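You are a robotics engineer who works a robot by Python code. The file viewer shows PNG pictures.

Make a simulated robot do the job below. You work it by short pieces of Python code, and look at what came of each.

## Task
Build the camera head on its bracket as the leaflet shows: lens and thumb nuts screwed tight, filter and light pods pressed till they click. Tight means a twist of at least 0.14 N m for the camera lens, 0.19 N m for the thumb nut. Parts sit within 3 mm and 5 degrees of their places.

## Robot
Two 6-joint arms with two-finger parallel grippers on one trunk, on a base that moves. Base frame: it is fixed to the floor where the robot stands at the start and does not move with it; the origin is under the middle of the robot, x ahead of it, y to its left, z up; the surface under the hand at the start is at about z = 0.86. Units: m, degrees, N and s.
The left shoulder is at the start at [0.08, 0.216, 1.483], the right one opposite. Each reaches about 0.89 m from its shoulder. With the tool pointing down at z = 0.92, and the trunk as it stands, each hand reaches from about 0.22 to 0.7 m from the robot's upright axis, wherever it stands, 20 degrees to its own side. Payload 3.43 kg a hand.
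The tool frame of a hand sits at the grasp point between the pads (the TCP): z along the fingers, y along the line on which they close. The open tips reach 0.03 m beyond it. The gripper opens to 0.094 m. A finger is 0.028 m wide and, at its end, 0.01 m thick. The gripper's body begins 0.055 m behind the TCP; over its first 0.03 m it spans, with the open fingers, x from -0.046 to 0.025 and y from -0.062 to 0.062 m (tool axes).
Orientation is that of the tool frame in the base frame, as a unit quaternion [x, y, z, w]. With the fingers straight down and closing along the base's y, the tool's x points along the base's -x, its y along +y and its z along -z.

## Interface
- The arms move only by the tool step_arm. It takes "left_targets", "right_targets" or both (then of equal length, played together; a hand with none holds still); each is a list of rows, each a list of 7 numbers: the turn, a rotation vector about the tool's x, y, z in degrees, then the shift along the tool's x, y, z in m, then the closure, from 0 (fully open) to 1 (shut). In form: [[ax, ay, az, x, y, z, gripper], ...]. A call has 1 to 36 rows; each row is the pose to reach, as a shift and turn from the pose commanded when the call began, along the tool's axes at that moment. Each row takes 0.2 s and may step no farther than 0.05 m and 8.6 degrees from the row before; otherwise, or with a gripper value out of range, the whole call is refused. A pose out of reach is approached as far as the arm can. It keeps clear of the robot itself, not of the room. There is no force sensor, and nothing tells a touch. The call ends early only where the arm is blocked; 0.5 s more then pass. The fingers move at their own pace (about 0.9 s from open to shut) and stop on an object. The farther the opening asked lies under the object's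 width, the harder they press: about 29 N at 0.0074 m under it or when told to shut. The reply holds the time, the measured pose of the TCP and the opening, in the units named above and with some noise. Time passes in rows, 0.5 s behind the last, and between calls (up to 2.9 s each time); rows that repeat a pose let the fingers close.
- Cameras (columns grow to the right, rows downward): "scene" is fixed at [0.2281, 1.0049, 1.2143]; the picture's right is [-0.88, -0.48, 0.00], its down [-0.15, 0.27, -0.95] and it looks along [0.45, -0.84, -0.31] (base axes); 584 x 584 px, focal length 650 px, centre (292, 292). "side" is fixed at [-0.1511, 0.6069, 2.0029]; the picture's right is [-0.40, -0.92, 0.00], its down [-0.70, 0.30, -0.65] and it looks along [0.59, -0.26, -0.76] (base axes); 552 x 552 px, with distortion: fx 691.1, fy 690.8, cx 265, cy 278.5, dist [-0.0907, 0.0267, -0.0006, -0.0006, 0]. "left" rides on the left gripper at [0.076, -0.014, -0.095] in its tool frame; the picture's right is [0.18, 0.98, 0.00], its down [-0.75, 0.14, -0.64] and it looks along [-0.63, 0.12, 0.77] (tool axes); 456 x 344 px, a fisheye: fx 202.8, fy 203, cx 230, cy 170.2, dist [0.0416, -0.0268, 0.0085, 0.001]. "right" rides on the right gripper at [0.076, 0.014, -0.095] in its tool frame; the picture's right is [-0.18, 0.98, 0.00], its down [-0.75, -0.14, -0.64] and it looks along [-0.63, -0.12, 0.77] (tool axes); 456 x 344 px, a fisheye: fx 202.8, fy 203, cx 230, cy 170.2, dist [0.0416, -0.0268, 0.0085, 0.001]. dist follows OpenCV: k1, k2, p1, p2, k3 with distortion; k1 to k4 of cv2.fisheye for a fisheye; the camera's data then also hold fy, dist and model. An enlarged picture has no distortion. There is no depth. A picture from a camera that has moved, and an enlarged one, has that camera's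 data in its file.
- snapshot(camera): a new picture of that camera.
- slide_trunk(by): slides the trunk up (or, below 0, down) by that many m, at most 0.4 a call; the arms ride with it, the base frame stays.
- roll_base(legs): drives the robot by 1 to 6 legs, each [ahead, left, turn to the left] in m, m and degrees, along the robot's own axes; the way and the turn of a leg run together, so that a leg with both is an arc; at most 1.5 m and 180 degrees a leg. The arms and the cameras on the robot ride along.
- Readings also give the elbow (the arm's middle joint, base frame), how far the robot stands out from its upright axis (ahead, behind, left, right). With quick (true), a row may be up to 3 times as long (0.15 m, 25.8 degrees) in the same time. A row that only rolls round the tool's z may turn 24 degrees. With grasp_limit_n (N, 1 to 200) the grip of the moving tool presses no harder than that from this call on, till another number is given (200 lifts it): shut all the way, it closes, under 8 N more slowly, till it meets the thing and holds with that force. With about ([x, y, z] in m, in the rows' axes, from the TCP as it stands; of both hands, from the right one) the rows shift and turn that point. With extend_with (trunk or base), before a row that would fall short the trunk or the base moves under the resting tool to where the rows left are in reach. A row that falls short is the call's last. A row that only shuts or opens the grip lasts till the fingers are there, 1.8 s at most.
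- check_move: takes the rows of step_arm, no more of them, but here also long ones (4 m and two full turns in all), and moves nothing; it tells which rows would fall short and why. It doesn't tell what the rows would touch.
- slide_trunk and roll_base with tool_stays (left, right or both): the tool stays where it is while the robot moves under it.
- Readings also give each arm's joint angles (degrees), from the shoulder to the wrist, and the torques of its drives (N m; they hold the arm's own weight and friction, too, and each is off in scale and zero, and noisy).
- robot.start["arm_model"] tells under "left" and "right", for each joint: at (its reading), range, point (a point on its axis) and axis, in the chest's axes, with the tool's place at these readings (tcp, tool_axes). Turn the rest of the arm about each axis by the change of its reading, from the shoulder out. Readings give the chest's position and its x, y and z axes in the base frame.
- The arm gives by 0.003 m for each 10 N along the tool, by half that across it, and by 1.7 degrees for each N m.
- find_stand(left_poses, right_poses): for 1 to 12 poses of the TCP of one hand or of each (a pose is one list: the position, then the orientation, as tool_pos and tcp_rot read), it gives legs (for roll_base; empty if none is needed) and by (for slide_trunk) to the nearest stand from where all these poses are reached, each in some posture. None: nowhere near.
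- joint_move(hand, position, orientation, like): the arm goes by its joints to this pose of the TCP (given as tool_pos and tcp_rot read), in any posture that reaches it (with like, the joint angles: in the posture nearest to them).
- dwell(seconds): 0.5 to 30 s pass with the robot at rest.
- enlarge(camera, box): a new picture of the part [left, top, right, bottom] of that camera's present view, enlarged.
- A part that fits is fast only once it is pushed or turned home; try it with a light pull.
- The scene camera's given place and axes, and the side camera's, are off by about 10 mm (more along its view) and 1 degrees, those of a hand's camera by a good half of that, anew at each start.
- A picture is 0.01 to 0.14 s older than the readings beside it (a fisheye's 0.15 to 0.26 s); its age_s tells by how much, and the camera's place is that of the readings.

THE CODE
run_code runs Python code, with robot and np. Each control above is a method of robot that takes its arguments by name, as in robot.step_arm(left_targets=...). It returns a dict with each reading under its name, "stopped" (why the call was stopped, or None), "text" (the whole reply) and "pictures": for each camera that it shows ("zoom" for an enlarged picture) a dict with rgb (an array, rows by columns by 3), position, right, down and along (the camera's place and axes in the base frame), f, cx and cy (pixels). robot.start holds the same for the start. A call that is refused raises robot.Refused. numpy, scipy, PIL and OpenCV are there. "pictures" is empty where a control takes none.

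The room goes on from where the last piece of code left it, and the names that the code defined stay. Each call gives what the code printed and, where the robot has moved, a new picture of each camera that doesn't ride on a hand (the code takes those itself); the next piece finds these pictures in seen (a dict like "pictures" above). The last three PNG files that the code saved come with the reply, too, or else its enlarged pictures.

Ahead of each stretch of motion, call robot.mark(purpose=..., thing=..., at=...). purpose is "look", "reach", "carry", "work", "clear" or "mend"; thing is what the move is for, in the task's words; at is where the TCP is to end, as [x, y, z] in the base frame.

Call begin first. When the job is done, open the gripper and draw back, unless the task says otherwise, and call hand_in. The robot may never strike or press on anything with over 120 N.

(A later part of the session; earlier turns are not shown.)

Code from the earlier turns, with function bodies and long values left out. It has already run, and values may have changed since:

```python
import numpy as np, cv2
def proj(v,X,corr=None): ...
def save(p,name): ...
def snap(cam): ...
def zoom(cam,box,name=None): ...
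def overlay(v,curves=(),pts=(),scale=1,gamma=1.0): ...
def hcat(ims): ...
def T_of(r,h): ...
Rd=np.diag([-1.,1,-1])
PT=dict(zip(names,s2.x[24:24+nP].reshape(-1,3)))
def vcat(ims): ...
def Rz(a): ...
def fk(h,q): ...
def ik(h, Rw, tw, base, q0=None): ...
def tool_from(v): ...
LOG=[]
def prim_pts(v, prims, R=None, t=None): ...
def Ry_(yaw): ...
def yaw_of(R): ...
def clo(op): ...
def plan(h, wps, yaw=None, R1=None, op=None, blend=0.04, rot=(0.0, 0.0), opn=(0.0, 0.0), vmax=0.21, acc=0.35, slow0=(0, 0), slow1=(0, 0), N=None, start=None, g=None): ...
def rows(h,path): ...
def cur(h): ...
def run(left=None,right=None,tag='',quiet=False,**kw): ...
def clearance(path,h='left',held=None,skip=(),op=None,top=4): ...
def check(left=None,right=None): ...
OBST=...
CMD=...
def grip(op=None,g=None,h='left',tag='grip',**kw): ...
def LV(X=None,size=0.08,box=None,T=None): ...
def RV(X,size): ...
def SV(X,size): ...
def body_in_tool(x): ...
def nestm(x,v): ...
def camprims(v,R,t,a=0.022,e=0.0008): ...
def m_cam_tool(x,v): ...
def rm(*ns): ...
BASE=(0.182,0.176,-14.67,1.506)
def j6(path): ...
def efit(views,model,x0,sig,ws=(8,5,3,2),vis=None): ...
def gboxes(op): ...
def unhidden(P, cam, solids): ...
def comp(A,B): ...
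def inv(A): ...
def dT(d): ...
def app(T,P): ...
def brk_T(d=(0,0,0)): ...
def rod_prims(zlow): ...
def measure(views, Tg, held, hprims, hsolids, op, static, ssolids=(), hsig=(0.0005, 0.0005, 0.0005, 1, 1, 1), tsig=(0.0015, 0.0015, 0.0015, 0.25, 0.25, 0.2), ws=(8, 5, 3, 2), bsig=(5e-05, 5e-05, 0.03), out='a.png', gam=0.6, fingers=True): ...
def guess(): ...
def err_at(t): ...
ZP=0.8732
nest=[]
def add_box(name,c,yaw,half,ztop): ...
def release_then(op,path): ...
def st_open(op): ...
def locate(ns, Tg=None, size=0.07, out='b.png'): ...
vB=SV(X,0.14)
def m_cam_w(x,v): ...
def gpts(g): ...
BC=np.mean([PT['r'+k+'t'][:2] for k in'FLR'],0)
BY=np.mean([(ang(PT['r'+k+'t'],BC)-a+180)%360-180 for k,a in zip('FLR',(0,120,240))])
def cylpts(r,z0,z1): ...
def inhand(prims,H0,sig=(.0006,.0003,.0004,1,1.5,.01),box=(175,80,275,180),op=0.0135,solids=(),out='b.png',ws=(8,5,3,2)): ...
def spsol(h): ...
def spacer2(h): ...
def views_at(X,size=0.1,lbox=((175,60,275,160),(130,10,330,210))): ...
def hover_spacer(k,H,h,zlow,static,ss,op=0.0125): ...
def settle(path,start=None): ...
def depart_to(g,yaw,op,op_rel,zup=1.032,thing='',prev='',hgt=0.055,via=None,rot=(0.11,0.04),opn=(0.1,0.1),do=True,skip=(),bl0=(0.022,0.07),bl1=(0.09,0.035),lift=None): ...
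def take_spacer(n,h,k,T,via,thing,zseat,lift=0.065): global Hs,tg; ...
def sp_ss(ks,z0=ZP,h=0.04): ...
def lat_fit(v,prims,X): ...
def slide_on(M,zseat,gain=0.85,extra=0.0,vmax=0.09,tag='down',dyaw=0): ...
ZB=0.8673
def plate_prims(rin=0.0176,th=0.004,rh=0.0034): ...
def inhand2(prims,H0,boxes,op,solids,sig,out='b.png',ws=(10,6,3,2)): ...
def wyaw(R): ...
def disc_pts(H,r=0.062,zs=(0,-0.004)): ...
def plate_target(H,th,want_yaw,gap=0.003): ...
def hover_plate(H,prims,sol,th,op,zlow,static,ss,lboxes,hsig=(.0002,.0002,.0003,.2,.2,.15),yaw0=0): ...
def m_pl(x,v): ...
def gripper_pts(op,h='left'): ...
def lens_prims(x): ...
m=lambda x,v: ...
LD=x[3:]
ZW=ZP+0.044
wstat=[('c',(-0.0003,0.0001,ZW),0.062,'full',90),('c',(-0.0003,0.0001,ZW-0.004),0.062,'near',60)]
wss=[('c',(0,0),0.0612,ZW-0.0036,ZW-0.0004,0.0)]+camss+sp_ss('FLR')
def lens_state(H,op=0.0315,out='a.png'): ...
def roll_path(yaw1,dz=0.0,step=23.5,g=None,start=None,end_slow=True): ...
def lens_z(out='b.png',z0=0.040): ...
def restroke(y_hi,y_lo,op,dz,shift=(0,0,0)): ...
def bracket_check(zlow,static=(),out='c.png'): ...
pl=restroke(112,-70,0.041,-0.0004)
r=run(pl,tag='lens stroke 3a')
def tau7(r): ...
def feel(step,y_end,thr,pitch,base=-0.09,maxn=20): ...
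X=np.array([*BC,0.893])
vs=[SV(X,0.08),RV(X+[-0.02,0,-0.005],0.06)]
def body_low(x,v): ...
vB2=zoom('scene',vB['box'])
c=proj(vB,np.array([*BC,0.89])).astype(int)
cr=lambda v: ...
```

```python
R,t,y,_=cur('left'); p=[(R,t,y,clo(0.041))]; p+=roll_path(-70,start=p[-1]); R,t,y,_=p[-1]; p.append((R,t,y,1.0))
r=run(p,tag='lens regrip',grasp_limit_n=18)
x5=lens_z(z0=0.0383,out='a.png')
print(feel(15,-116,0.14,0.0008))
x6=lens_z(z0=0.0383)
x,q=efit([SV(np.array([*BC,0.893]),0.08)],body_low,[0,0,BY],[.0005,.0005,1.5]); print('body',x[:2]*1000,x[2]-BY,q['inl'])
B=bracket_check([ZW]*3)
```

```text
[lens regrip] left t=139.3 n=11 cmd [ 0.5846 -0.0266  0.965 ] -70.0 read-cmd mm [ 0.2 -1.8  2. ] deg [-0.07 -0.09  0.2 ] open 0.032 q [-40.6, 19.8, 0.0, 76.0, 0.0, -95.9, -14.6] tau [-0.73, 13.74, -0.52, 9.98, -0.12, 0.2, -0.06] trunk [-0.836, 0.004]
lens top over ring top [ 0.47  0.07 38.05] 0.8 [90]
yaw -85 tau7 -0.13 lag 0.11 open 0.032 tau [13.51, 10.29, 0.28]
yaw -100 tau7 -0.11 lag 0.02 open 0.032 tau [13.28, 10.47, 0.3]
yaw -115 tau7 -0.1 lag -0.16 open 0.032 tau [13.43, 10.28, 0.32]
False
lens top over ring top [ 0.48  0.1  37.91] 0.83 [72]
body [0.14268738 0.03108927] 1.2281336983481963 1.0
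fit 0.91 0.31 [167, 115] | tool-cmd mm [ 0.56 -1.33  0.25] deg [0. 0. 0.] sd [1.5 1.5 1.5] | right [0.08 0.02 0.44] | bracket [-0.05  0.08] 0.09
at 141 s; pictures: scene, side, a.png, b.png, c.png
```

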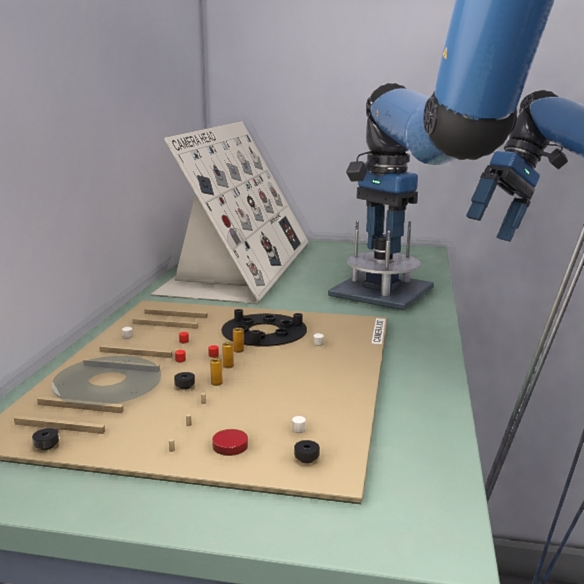

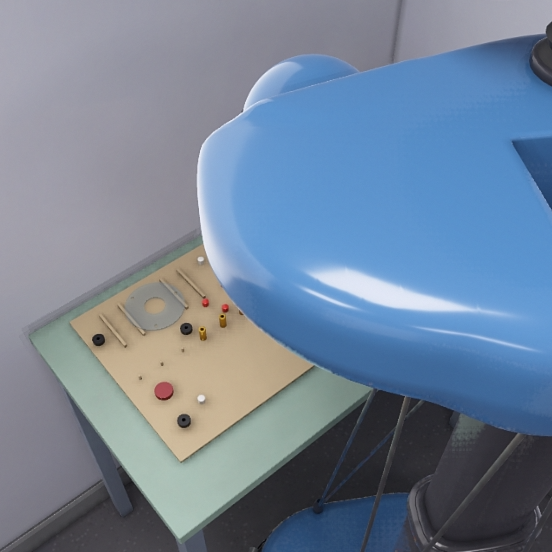

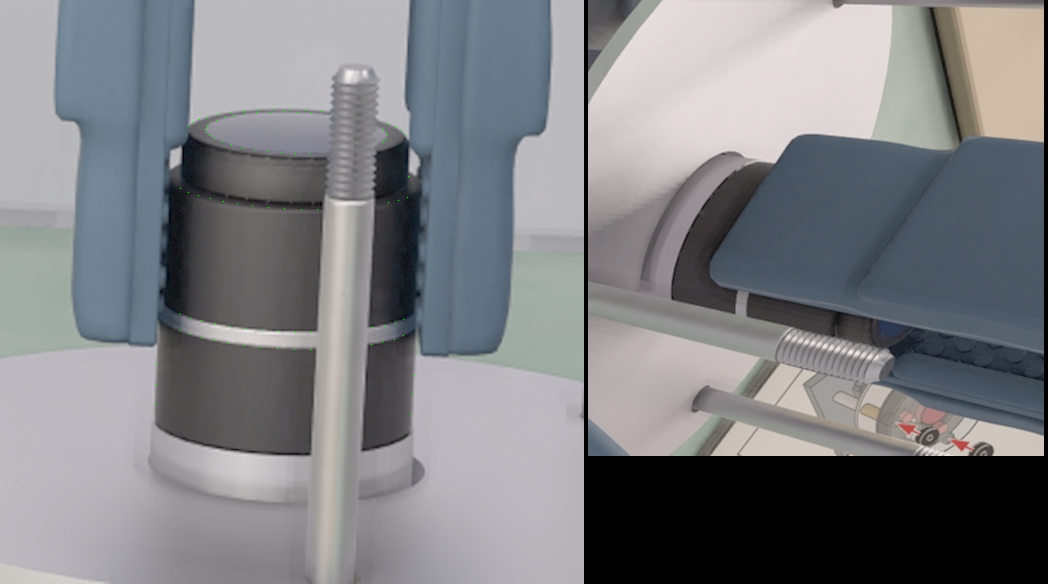

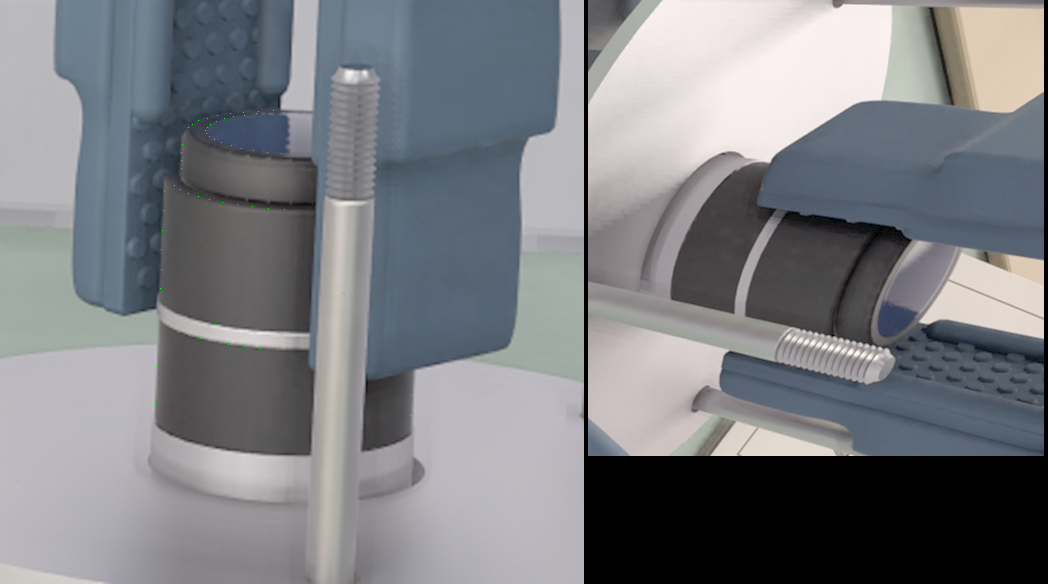

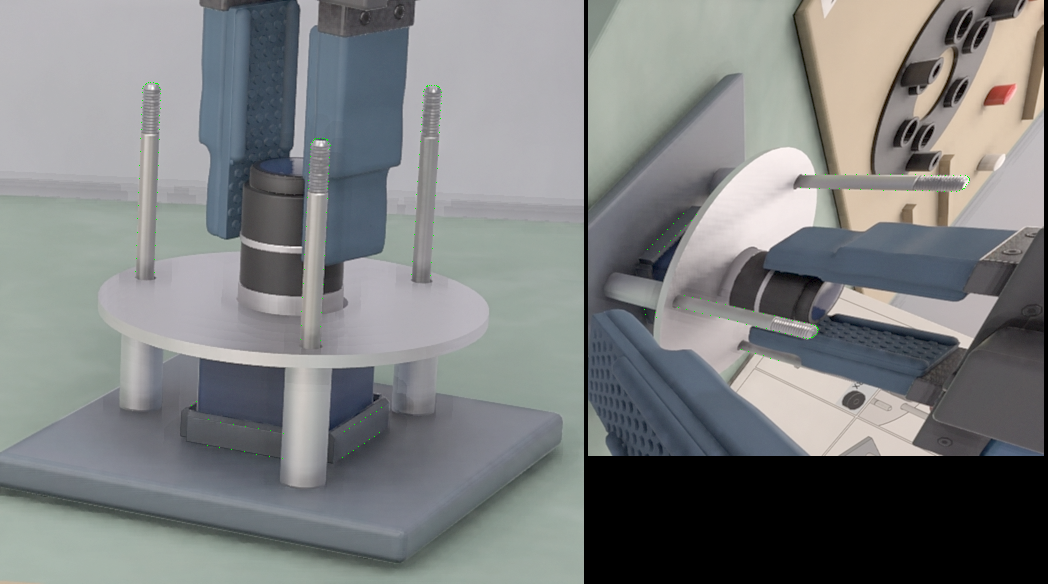

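```python
print(feel(18,-224,0.14,0.0008))
x7=lens_z(z0=0.038)
x,q=efit([SV(np.array([*BC,0.893]),0.08)],body_low,[0,0,BY],[.0005,.0005,1.5]); print('body',x[:2]*1000,x[2]-BY,q['inl'])
B=bracket_check([ZW]*3)
```

```text
yaw -133 tau7 -0.3 lag 0.03 open 0.032 tau [14.27, 10.49, 0.26]
True
lens top over ring top [ 0.52  0.17 37.88] 0.75 [53]
body [0.11597206 0.02452901] 1.0395451654356966 1.0
fit 0.89 0.3 [168, 115] | tool-cmd mm [ 0.56 -1.33  0.25] deg [0. 0. 0.] sd [1.5 1.5 1.5] | right [0.15 0.03 0.45] | bracket [-0.03  0.01] 0.08
at 142 s; pictures: scene, side, b.png, c.png
```

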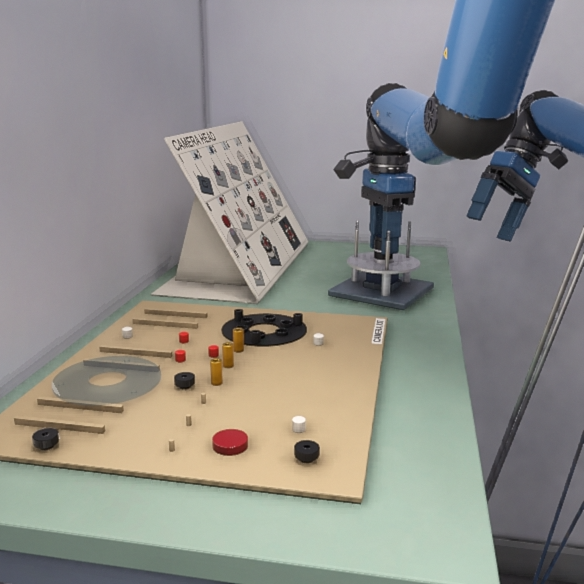

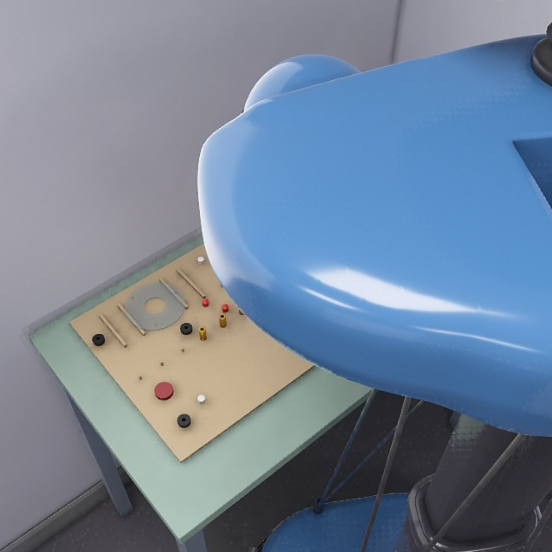

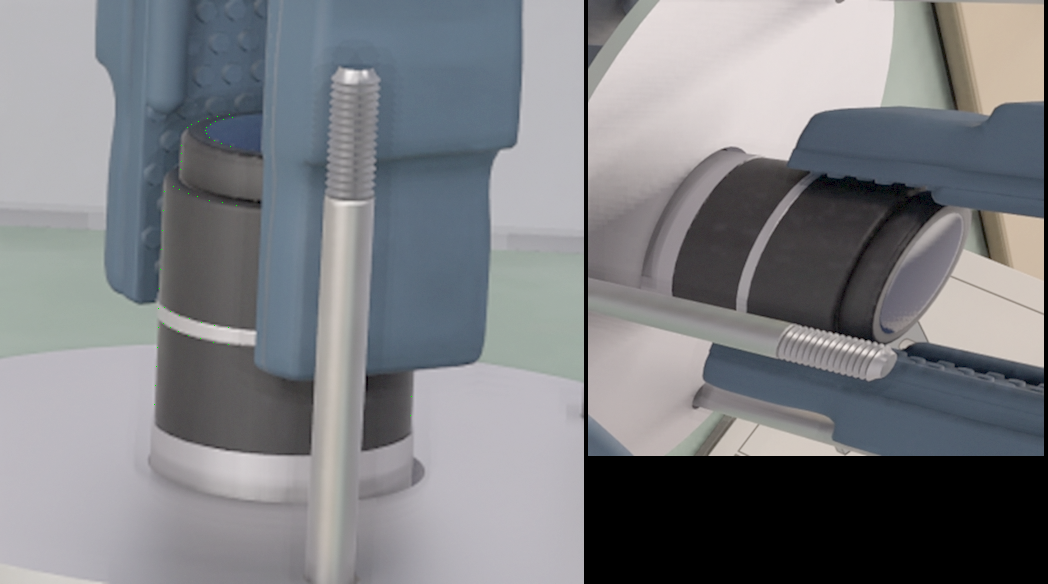

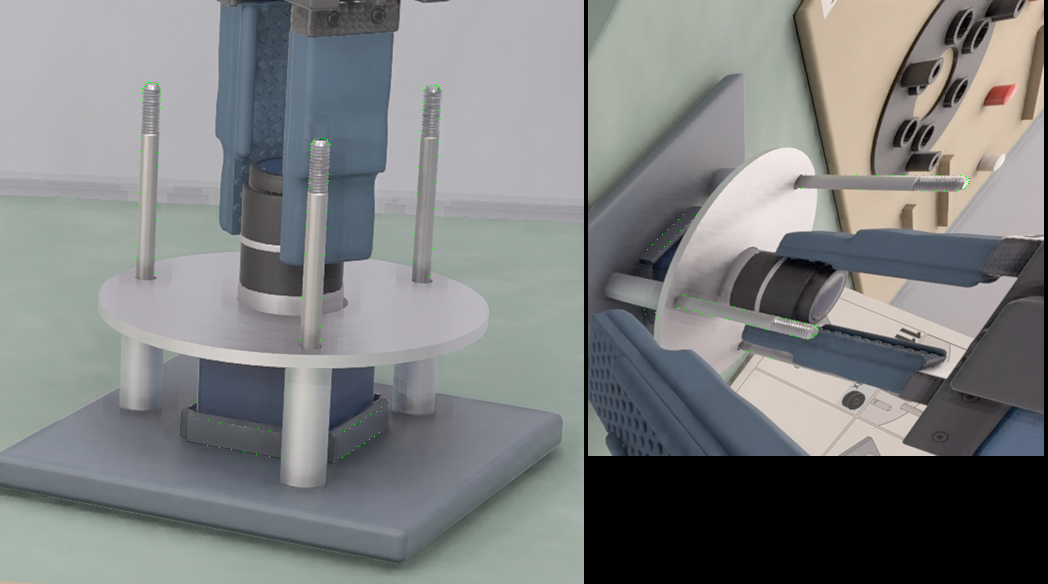

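```python
print(feel(6,-160,0.30,0.0008,maxn=3))
x,q=efit([SV(np.array([*BC,0.893]),0.08)],body_low,[0,0,BY],[.0005,.0005,1.5]); print('body',x[:2]*1000,x[2]-BY,q['inl'])
B=bracket_check([ZW]*3)
```

```text
yaw -139 tau7 -0.22 lag 0.47 open 0.032 tau [14.39, 10.26, 0.23]
yaw -145 tau7 -0.33 lag 0.38 open 0.032 tau [13.72, 10.45, 0.36]
yaw -151 tau7 -0.36 lag 0.29 open 0.032 tau [13.64, 10.35, 0.11]
False
body [-0.09287202 -0.04349662] 0.7873034446273235 1.0
fit 0.9 0.33 [169, 121] | tool-cmd mm [ 0.56 -1.33  0.25] deg [0. 0. 0.] sd [1.5 1.5 1.5] | right [0.07 0.03 0.45] | bracket [-0.06  0.1 ] 0.08
at 143 s; pictures: scene, side, c.png
```

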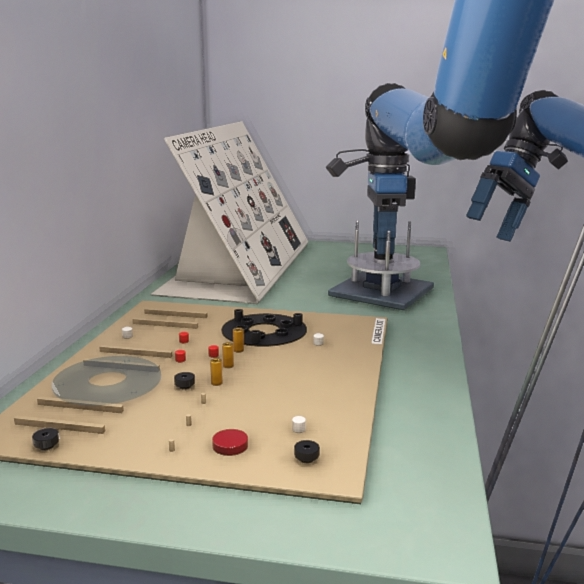

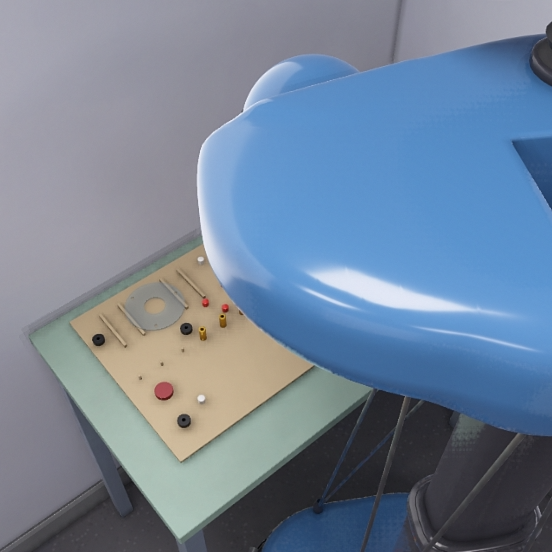

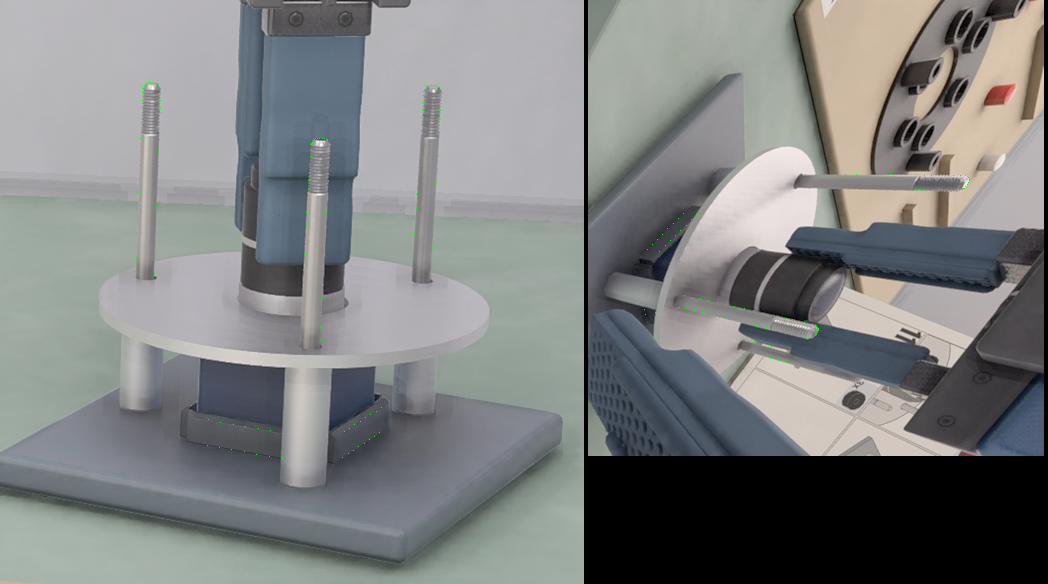

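```python
print(feel(7,-170,0.29,0.0008,maxn=1))
B=bracket_check([ZW]*3)
FP=PT['filt']; print(FP)
vS=SV(FP-[0,0,0.004],0.07); save(overlay(vS,gamma=0.7),'a.png')
```

```text
yaw -158 tau7 -0.35 lag 0.84 open 0.0319 tau [13.7, 10.17, 0.2]
False
fit 0.92 0.33 [167, 117] | tool-cmd mm [ 0.56 -1.33  0.25] deg [0. 0. 0.] sd [1.5 1.5 1.5] | right [0.07 0.03 0.46] | bracket [-0.06  0.09] 0.08
[0.54541982 0.52558632 0.87636697]
at 144 s; pictures: scene, side, c.png, a.png
```

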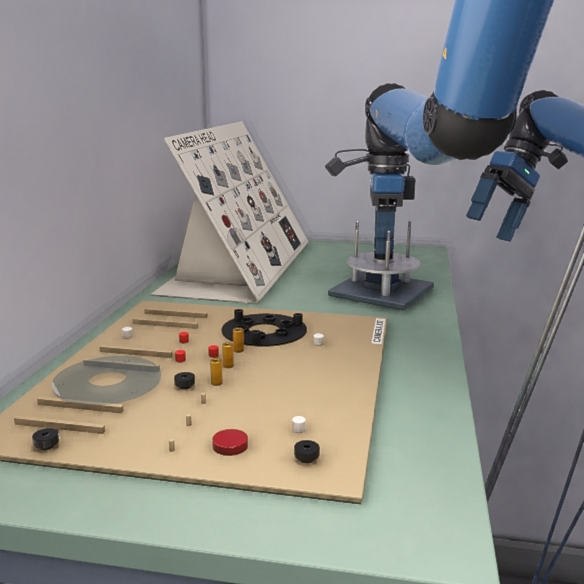

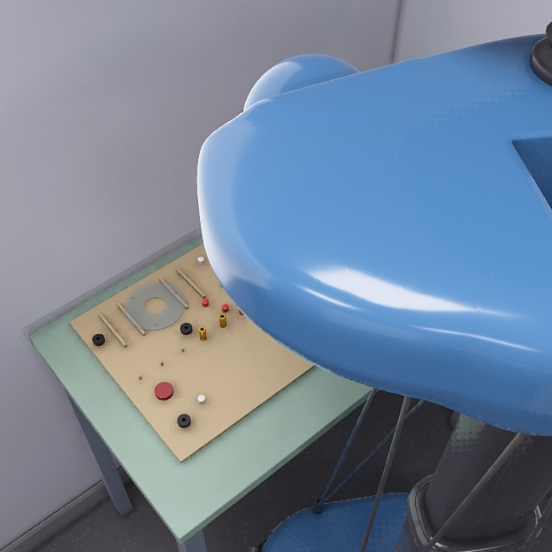

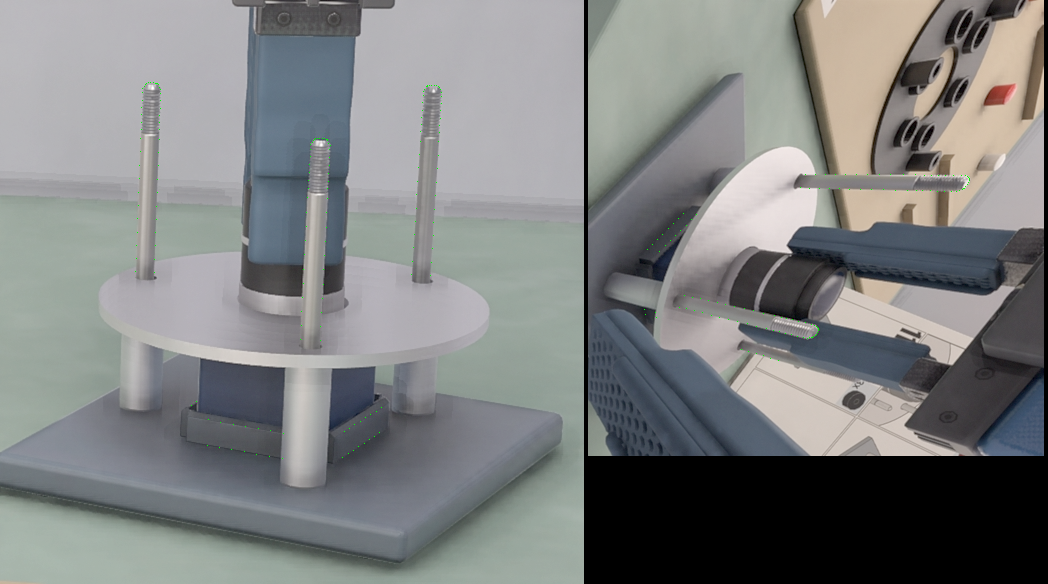

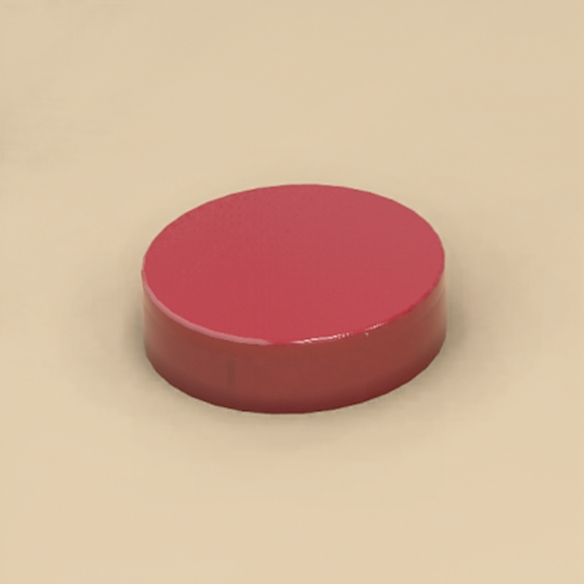

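```python
ZL=ZP+0.05+0.0379; OBST['lens']=(*BC,0.0165,ZL)
robot.mark(purpose='clear',thing='lens',at=[*CMD['left']['t'][:2],1.03])
r=grip(op=0.047,tag='release',grasp_limit_n=200)
gp=np.array([*FP[:2],ZB+0.0008+0.03]); g=gp-err_at(gp)
r=depart_to(g,-94.3,None,None,thing='filter',rot=(0.08,0.05),hgt=0.045)
T,e=locate(['filt','nL','nN','w3'],out='c.png'); p=(FP-T[1])@T[0]; print('filter in tool',(p*1000).round(2),'tips',(T[1][2]-0.03-ZB)*1000)
save(hcat([SV(FP,0.1),LV(box=[160,70,290,200])]),'a.png')
x=lens_z(z0=0.038)
```

```text
[release] left t=144.5 n=1 cmd [ 0.5846 -0.0266  0.9648] -158.0 read-cmd mm [ 1.2 -1.2  0.4] deg [-0.02  0.11  0.26] open 0.0468 q [-40.4, 19.8, 0.0, 76.0, 0.2, -95.8, -102.7] tau [-0.62, 14.04, -0.48, 10.3, -0.1, 0.1, -0.13] trunk [-0.836, 0.004]
22 [('hand:filt', np.float64(5.0), 18), ('hand:lens', np.float64(6.4), 0), ('hand:rodL', np.float64(8.9), 0), ('hand:camring', np.float64(15.0), 0), ('hand:wplate', np.float64(19.7), 0)] j4 min 77 j6 min -109.2 j7 -129..-102
[to filter] left t=148.4 n=22 cmd [0.5459 0.5258 0.8974] -94.3 read-cmd mm [  4.4 -61.7  54.2] deg [ 0.16 -0.17 -0.81] open 0.0468 q [37.5, -15.6, 0.0, 114.1, -0.1, -98.4, -118.0] tau [-1.4, 3.54, -0.55, 10.47, -0.2, 0.24, -0.02] trunk [-0.836, 0.004]
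locate: tool-cmd mm [-3.21  1.75 -0.89] deg [0.02 0.43 0.3 ] res [('filt', 0.21, 1.0), ('nL', 0.04, 0.92), ('nN', 4.63, 0.6), ('w3', 0.5, 0.91)]
filter in tool [-1.81  2.97 20.08] tips -0.8277369154955361
lens top over ring top [-0.07  0.04 37.78] 0.93 [116]
at 148 s; pictures: scene, side, c.png, a.png, b.png
```

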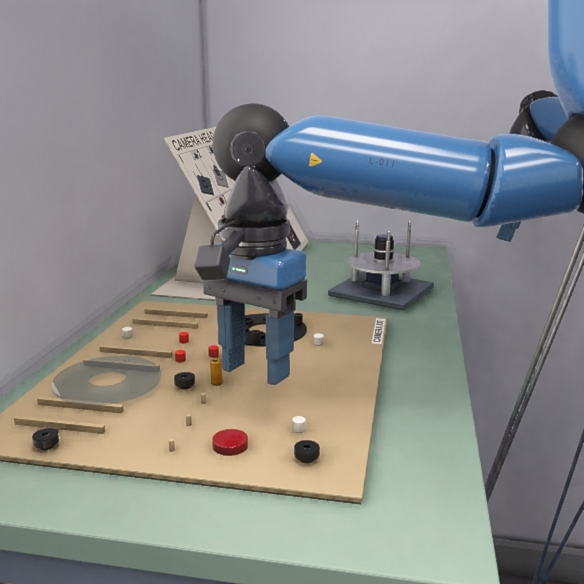

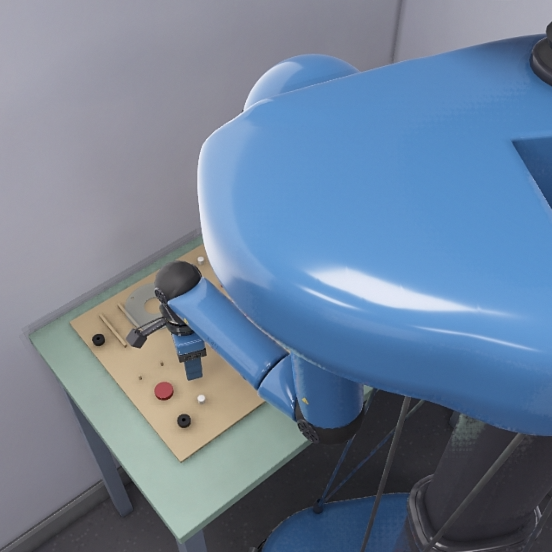

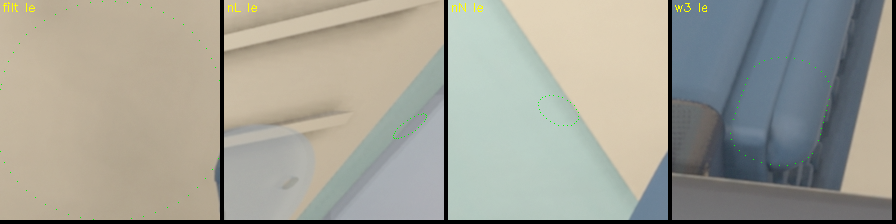

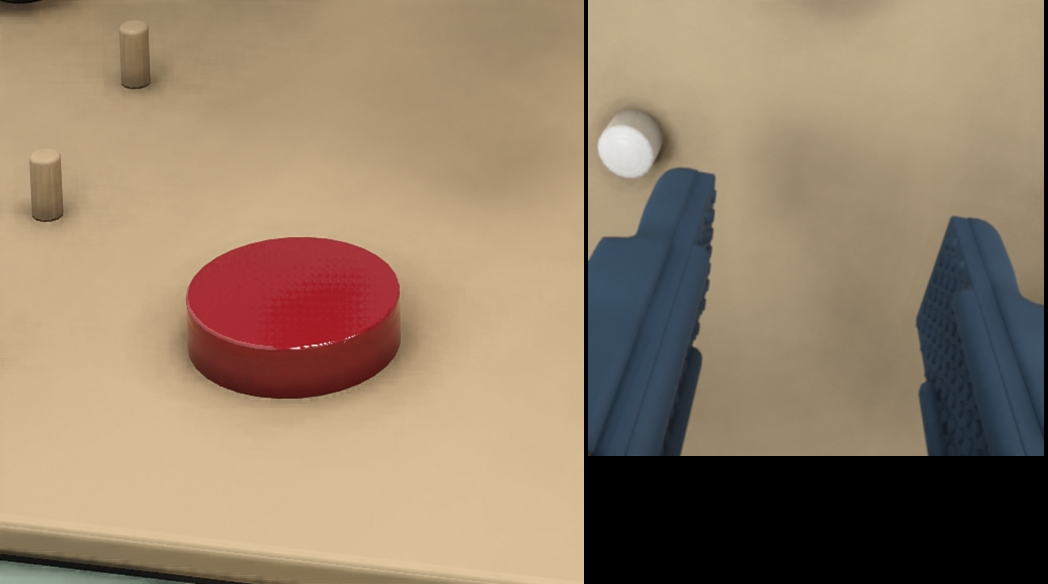

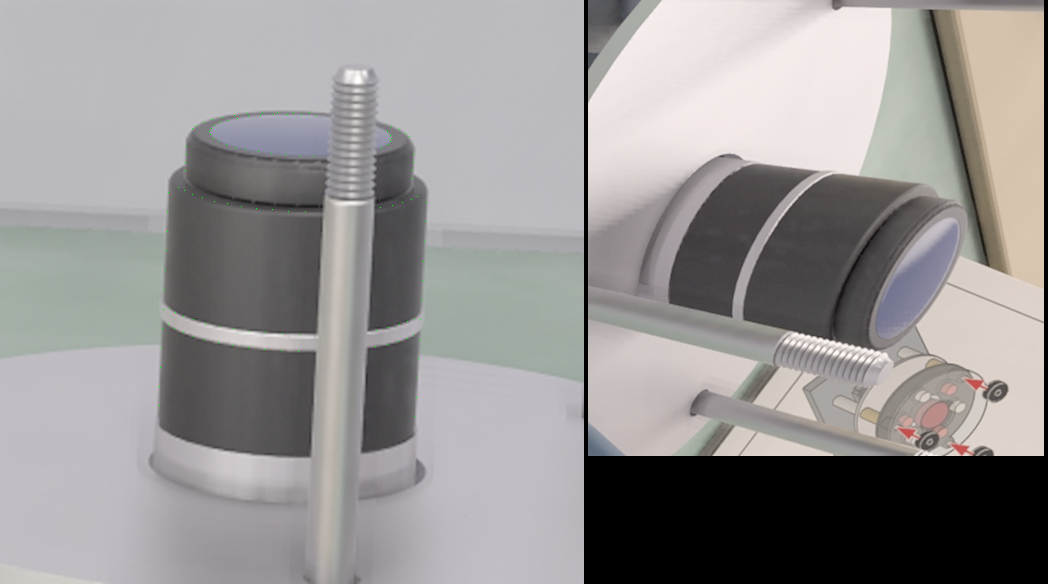

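```python
print(r['text']); print([k for k in r.keys()])
R,t=tool_from(snap('left')); print(t,yaw_of(R))
```

```text
time_s: 148.4
left_tool_pos: [0.5503, 0.4641, 0.9516]
left_tcp_rot: [0.738, 0.675, 0.002, 0.0]
left_opening: 0.0468
left_joint angles: [37.5, -15.6, 0.0, 114.1, -0.1, -98.4, -118.0]
left_joint torques: [-1.4, 3.54, -0.55, 10.47, -0.2, 0.24, -0.02]
left_elbow: [0.255, 0.3404, 1.1449]
left hand out of reach, approached as far as the arm can: row 17 (row 17: the arm would meet the robot's body; short by 0.039 m and 1.0 degrees)
right_tool_pos: [0.4377, -0.2134, 0.9809]
right_tcp_rot: [0.234, 0.94, 0.242, 0.061]
right_opening: 0.0939
right_joint angles: [38.1, -7.3, 0.0, 107.4, 28.0, -110.5, -17.2]
right_joint torques: [-1.07, 6.75, -0.07, 7.28, 0.56, -0.27, 0.21]
right_elbow: [0.2001, -0.0471, 1.1402]
left joints allow a turn about the tool's z of: [50.0, -290.0]
trunk travel left (down, up): [-0.836, 0.004]
robot x, y, heading: [0.1802, 0.1748, -14.6]
stands out: [0.388, 0.38, 0.474, 0.471]
chest position: [0.1811, 0.175, 1.5052]
chest axes: [[0.9674, -0.2531, 0.0], [0.2531, 0.9674, 0.0003], [-0.0001, -0.0003, 1.0]]
['stopped', 'text', 'time_s', 'left_tool_pos', 'left_tcp_rot', 'left_opening', 'left_joint angles', 'left_joint torques', 'left_elbow', 'left hand out of reach, approached as far as the arm can', 'right_tool_pos', 'right_tcp_rot', 'right_opening', 'right_joint angles', 'right_joint torques', 'right_elbow', "left joints allow a turn about the tool's z of", 'trunk travel left (down, up)', 'robot x, y, heading', 'stands out', 'chest position', 'chest axes', 'pictures']
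[0.55121289 0.46577538 0.95225969] -95.08512695825752
at 148 s; pictures: none, as the robot has not moved
```

```python
R,t,y,g0=LOG[-2][1]['left_cmd']; CMD['left'].update(R=R,t=t.copy(),yaw=y,g=g0)
pl_=depart_to(g,-94.3,None,None,thing='filter',rot=(0.08,0.05),hgt=0.045,do=False)
for i in(14,15,16,17): print(i+1,pl_[i][1].round(4),round(pl_[i][2],2))
R,t,y,g0=pl_[15]; CMD['left'].update(R=R,t=t.copy(),yaw=y,g=g0)
def chk(t,yaw): return robot.check_move(left_targets=rows('left',[(Ry_(yaw),np.array(t,float),yaw,CMD['left']['g'])]))['text']
for nm,t_,yw in [('filt',g,-94.3),('filt',g,-60),('filt',g,0),('filt hi',g+[0,0,0.04],-94.3),('w3',[*PT['w3'][:2],0.903],-94.3),('w3',[*PT['w3'][:2],0.903],0),('nN',[*PT['nN'][:2],0.903],-94.3),('nN',[*PT['nN'][:2],0.903],30)]:
    print(nm,yw,ik('left',Ry_(yw),t_,BASE)[0].round(0),chk(t_,yw))
```

```text
22 [('hand:filt', np.float64(5.0), 18), ('hand:lens', np.float64(6.4), 0), ('hand:rodL', np.float64(8.9), 0), ('hand:camring', np.float64(15.0), 0), ('hand:wplate', np.float64(19.7), 0)] j4 min 77 j6 min -109.2 j7 -129..-102
15 [0.5529 0.4263 0.9585] -98.46
16 [0.5501 0.4661 0.9509] -95.3
17 [0.5476 0.5026 0.9378] -94.3
18 [0.5462 0.5227 0.9198] -94.3
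filt -94.3 [  50.  -11.    0.  100.   -0.  -89. -129.] left hand would fall short: row 1 (row 1: the arm would meet the robot's body; short by 0.08 m and 0.0 degrees; another posture of the arm reaches the last pose; with extend_with the robot looks for a place from which the rows are in reach)
filt -60 [ 50. -11.   0. 100.  -0. -89. -95.] left hand would fall short: row 1 (row 1: the arm would meet the robot's body; short by 0.08 m and 35.0 degrees; another posture of the arm reaches the last pose; with extend_with the robot looks for a place from which the rows are in reach)
filt 0 [ 50. -11.   0. 100.  -0. -89. -35.] left hand would fall short: row 1 (row 1: the arm would meet the robot's body; short by 0.08 m and 95.0 degrees; another posture of the arm reaches the last pose; with extend_with the robot looks for a place from which the rows are in reach)
filt hi -94.3 [  50.  -12.    0.  108.   -0.  -96. -129.] left hand would fall short: row 1 (row 1: the arm would meet the robot's body; short by 0.061 m and 0.0 degrees; another posture of the arm reaches the last pose; with extend_with the robot looks for a place from which the rows are in reach)
w3 -94.3 [  44.  -22.    0.  110.   -0.  -88. -123.] left hand would fall short: row 1 (row 1: the arm would meet the robot's body; short by 0.07 m and 0.0 degrees; no clear posture reaches the last pose from here; it does with the base 0.0 m ahead and 0.1 to the left; it does with the tool turned by [1.0, 15.0, 0.0] degrees about the base axes; with extend_with the robot looks for a place from which the rows are in reach)
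w3 0 [ 44. -22.   0. 110.  -0. -88. -29.] left hand would fall short: row 1 (row 1: the arm would meet the robot's body; short by 0.07 m and 95.0 degrees; no clear posture reaches the last pose from here; it does with the base 0.0 m ahead and 0.1 to the left; it does with the tool turned by [0.0, 15.0, 0.0] degrees about the base axes; with extend_with the robot looks for a place from which the rows are in reach)
nN -94.3 [  58.  -22.    0.  110.   -0.  -88. -138.] left hand would fall short: row 1 (row 1: the arm would meet the robot's body; short by 0.106 m and 1.0 degrees; no clear posture reaches the last pose from here; it does with the base -0.1 m ahead and 0.0 to the left; it does with the tool turned by [2.0, 30.0, 0.0] degrees about the base axes; with extend_with the robot looks for a place from which the rows are in reach)
nN 30 [ 58. -22.   0. 110.  -0. -88. -14.] left hand would fall short: row 1 (row 1: the arm would meet the robot's body; short by 0.106 m and 125.0 degrees; no clear posture reaches the last pose from here; it does with the base -0.1 m ahead and 0.0 to the left; it does with the tool turned by [-29.0, 8.0, 0.0] degrees about the base axes; with extend_with the robot looks for a place from which the rows are in reach)
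at 148 s; pictures: scene, side
```

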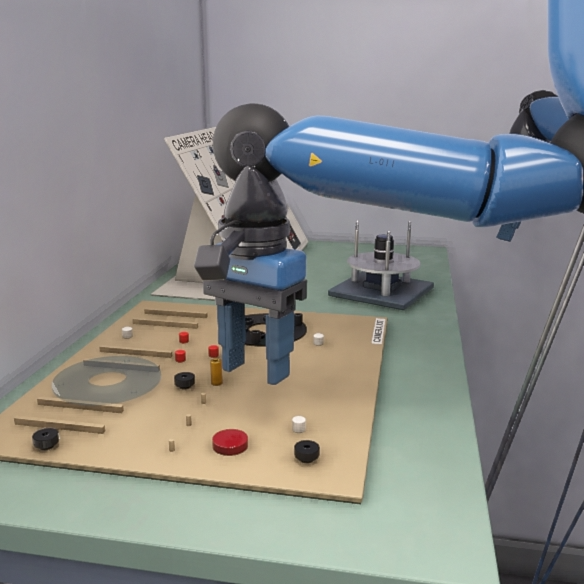

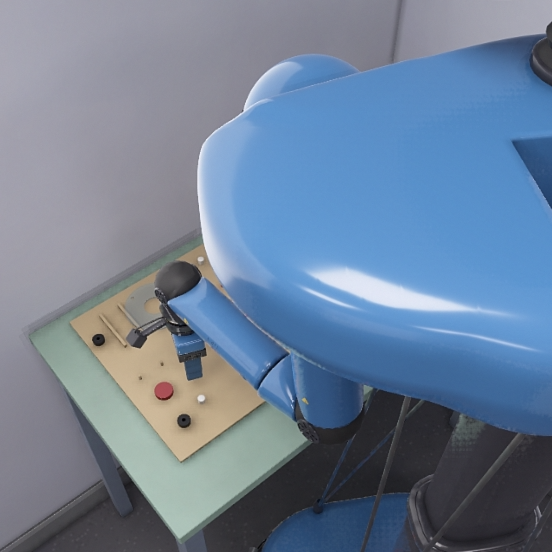

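```python
def pose_from(j1,j2,z=0.90):
    # vertical tool at height z with these shoulder angles
    from scipy.optimize import brentq
    f=lambda j4: fk('left',[j1,j2,0,j4,0,-(j2+j4),0])[1][2]+BASE[3]-z
    j4=brentq(f,20,146); R,t,_=fk('left',[j1,j2,0,j4,0,-(j2+j4),0]); return Rz(BASE[2])@t+[BASE[0],BASE[1],BASE[3]]
def ok_path(ts,yaw=-80):
    txt=robot.check_move(left_targets=rows('left',[(Ry_(yaw),np.array(t,float),yaw,CMD['left']['g']) for t in ts]))['text']; return 'every row' in txt,txt
home=np.array([0.66,0.38,0.96]); BND={}
for j1 in(20,26,32,38,44,50,58):
    lo,hi=-34,0
    for it in range(5):
        m_=(lo+hi)/2; ok,txt=ok_path([home,pose_from(j1,2),pose_from(j1,m_)])
        if ok: hi=m_
        else: lo=m_
    BND[j1]=hi
print(BND)
for j1 in(-55,-62,-70):
    print(j1,[(j2,ok_path([home,pose_from(-30,25,1.0),pose_from(j1,j2,1.0)])[0]) for j2 in(8,14,20,28)])
W1=zoom('scene',[440,210,584,584]); W2=zoom('side',[280,360,472,552]); save(hcat([W1,W2]),'a.png'); print(W1['rgb'].shape)
```

```text
{20: -26.5625, 26: -20.1875, 32: -17.0, 38: -14.875, 44: -13.8125, 50: -12.75, 58: -12.75}
-55 [(8, True), (14, True), (20, True), (28, True)]
-62 [(8, False), (14, False), (20, False), (28, False)]
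-70 [(8, False), (14, False), (20, False), (28, False)]
(584, 584, 3)
at 148 s; pictures: scene, side, a.png
```

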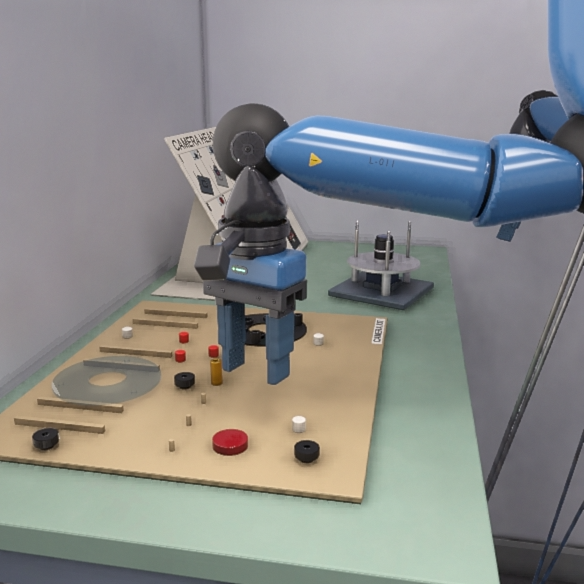

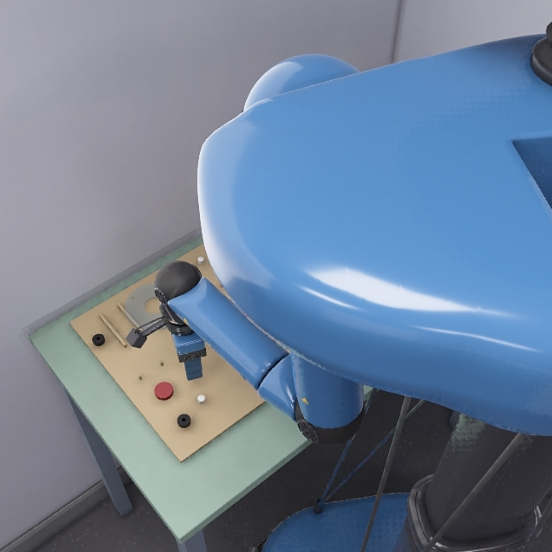

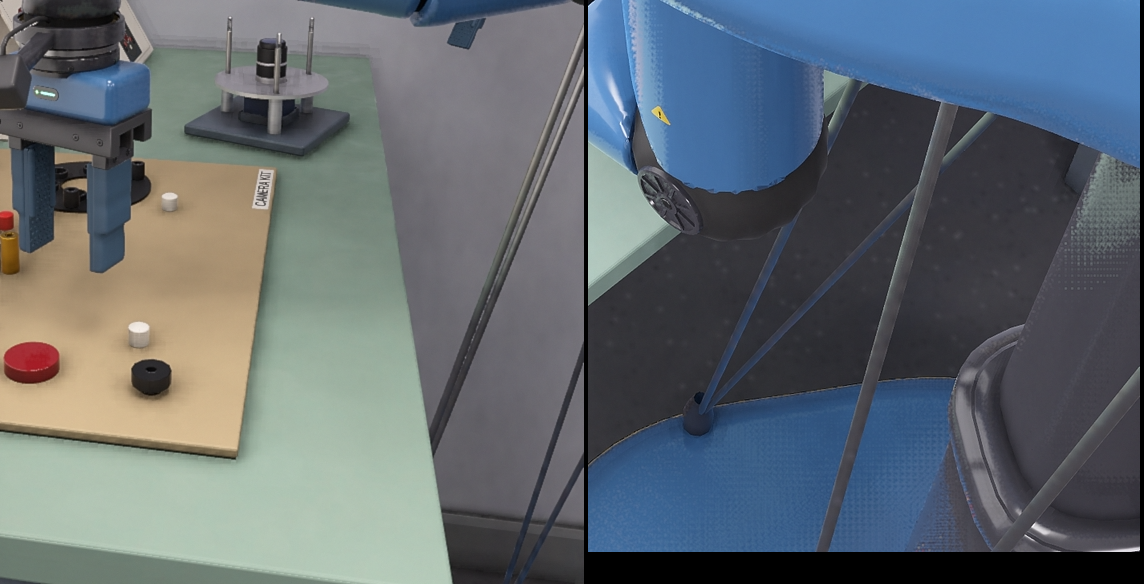

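```python
_run=run
def run(left=None,right=None,tag='',quiet=False,**kw):
    p=left or right
    if len(p)>2:
        txt=check(left,right)
        if 'every row' not in txt: raise RuntimeError('not run: '+txt)
    r=_run(left,right,tag=tag,quiet=quiet,**kw)
    bad=[k for k in r if 'reach' in k or 'short' in k or 'block' in k]
    if bad: raise RuntimeError(str({k:r[k] for k in bad}))
    return r
pl=settle(plan('left',[(0.568,0.505,0.945),g+[0.001,0,0.022],g],yaw=-94.3,blend=[(0.02,0.015),(0.012,0.012)],rot=(0,0.04),slow1=(0.012,0.05)))
print(len(pl),clearance(pl,top=4),check(pl))
robot.mark(purpose='reach',thing='filter',at=g.tolist())
r=run(pl,tag='to filter')
T,e=locate(['filt','nL','nN'],out='c.png'); p=(FP-T[1])@T[0]; print('filter in tool',(p*1000).round(2),'tips',(T[1][2]-0.03-ZB)*1000)
save(hcat([SV(FP,0.1),LV(box=[160,70,290,200])]),'a.png')
```

```text
8 [('hand:filt', np.float64(4.3), 4), ('hand:pegs1', np.float64(21.2), 4), ('hand:pegs2', np.float64(22.2), 7), ('hand:nN', np.float64(26.7), 7)] every row is in reach
[to filter] left t=150.0 n=8 cmd [0.5459 0.5258 0.8974] -94.3 read-cmd mm [0.9 0.3 0.4] deg [ 0.08 -0.08  0.  ] open 0.0467 q [49.2, -11.2, 0.0, 101.0, 0.0, -89.5, -128.9] tau [-1.2, 4.71, -0.57, 9.49, -0.18, 0.09, -0.04] trunk [-0.836, 0.004]
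locate: tool-cmd mm [ 0.56 -0.61  1.44] deg [ 0.03 -0.08 -0.08] res [('filt', 0.03, 0.57), ('nL', 0.07, 0.8), ('nN', 0.05, 0.86)]
filter in tool [ 0.25 -1.14 22.44] tips 1.508514949748907
at 150 s; pictures: scene, side, c.png, a.png
```

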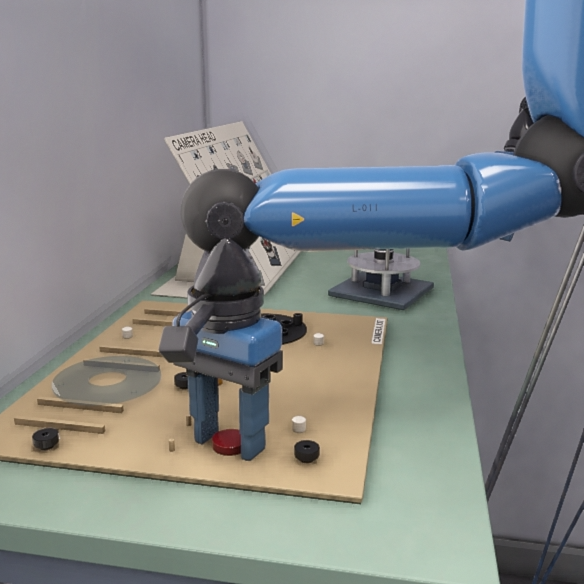

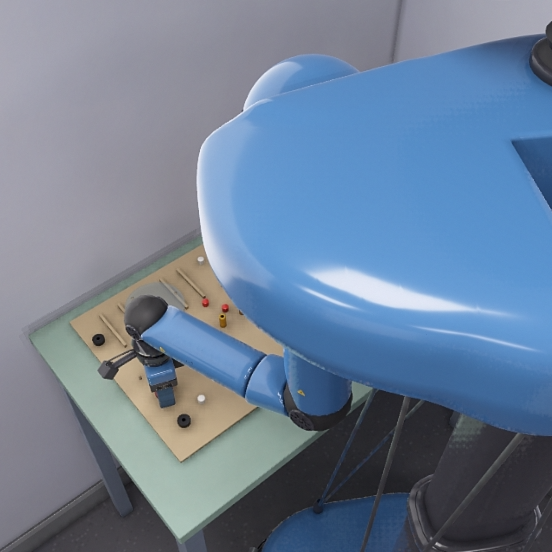

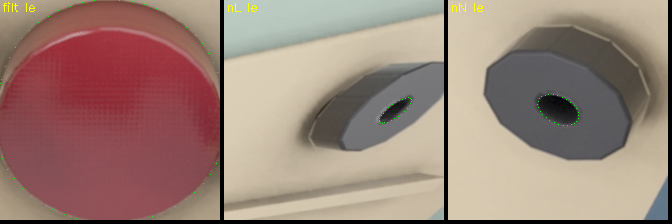

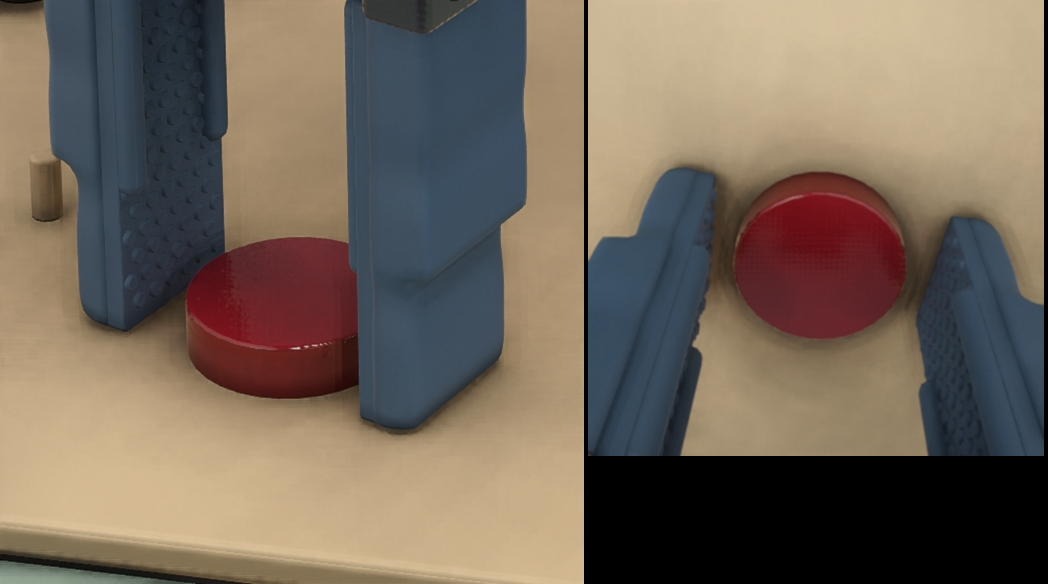

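```python
r=grip(g=1.0)
fpr=[('c',(0,0,-0.0002),0.0177,'full',64),('c',(0,0,-0.009),0.0179,'near',48),('s',(0,0),0.0179,-0.008,-0.001,6)]; fsol=[('c',(0,0),0.0172,-0.0085,-0.0006)]
Hf=inhand2(fpr,(Rd.copy(),np.array([p[0],-0.0002,p[2]])),((170,80,280,190),),r['left_opening'],fsol,(.0006,.0004,.0005,.4,.4,.01))
rm('filt'); ZL=ZP+0.05+0.0378
t0=CMD['left']['t'].copy(); tg=np.array([*BC,ZL+0.003+0.009])-CMD['left']['R']@Hf[1]; tg=tg-err_at(tg)
pl=settle(plan('left',[t0+[0.002,0,0.03],(0.585,0.47,0.965),(0.60,0.06,1.028),tg+[0,0,0.032],tg],blend=[(0.018,0.03),(0.04,0.1),(0.08,0.04),(0.02,0.015)],slow1=(0.008,0.03)))
print(len(pl),tg,clearance(pl,held=cylpts(0.018,0.0225,0.0315),op=0.035,top=6),j6(pl))
robot.mark(purpose='carry',thing='filter',at=(tg-[0,0,0.009]).tolist())
r=run(pl,tag='filter hover')
def lens_stat(dx=0,dy=0): 
    out=[]
    for q in lens_prims(LD):
        if q[0]=='c': out.append(('c',(dx,dy,ZL+q[1][2]),*q[2:]))
        else: out.append(('s',(dx,dy),q[2],ZL+q[3],ZL+q[4],*q[5:]))
    return out
lss=[('c',(0,0),0.0159,ZL-0.038,ZL-0.0066),('c',(0,0),0.0138,ZL-0.007,ZL-0.0005)]
def filt_state(H,op,static,out='a.png'):
    X=np.array([*BC,0.958]); vs=[SV(X,0.12),RV(X,0.09),LV(box=[170,70,290,190]),LV(box=[120,20,360,220])]
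    M=measure(vs,guess(),H,fpr,fsol,op,rod_prims([ZW]*3)+wstat+static,wss+lss,hsig=(.0003,.0002,.0005,.5,.5,.01),out=out)
    print('filter top - lens top',((M['W'][1]-[*BC,ZL])*1000).round(2)); return M
M=filt_state(Hf,0.035,lens_stat())
```

```text
[grip] left t=151.2 n=1 cmd [0.5459 0.5258 0.8974] -94.3 read-cmd mm [0.7 0.2 0.3] deg [ 0.08  0.08 -0.16] open 0.0344 q [49.2, -11.2, 0.0, 100.9, -0.1, -89.6, -128.9] tau [-0.74, 4.46, -0.37, 9.71, -0.05, 0.23, -0.08] trunk [-0.836, 0.004]
in hand [ 0.03 -0.26 21.81] [ 0.03 -0.19 -0.  ] 0.9 0.22 [86] sd [0.12 0.06 0.22 0.33 0.28 0.01]
22 [ 0.58383556 -0.02597784  0.99423129] [('held:lens', np.float64(1.6), 21), ('hand:lens', np.float64(3.1), 21), ('hand:rodL', np.float64(15.0), 16), ('held:rodL', np.float64(16.6), 15), ('hand:rodF', np.float64(17.5), 21), ('hand:pegs1', np.float64(24.0), 0)] j4 min 81 j6 min -110.4 j7 -129..-39
[filter hover] left t=155.7 n=22 cmd [ 0.5838 -0.026   0.9942] -94.3 read-cmd mm [ 0.8 -1.7  0.1] deg [ 0.08  0.08 -0.16] open 0.0344 q [-40.6, 19.8, 0.0, 81.2, -0.1, -101.0, -39.1] tau [-0.59, 13.23, -0.53, 10.82, -0.12, 0.08, -0.1] trunk [-0.836, 0.004]
fit 0.81 0.38 [380, 319, 220, 367] | tool-cmd mm [ 0.94 -0.98  0.89] deg [ 0.33 -0.02 -0.09] sd [0.09 0.09 0.14] | right [-0.18 -0.04  0.63] | bracket [-0.04 -0.02] 0.02
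   held in tool [ 0.22 -0.35 21.55] d [-0.14 -0.12 -0.  ] | world [584.46 -26.59 973.58] tilt [ 0.01 -0.11] yaw -94.39
filter top - lens top [ 0.02  0.75 12.58]
at 156 s; pictures: scene, side, b.png, a.png
```

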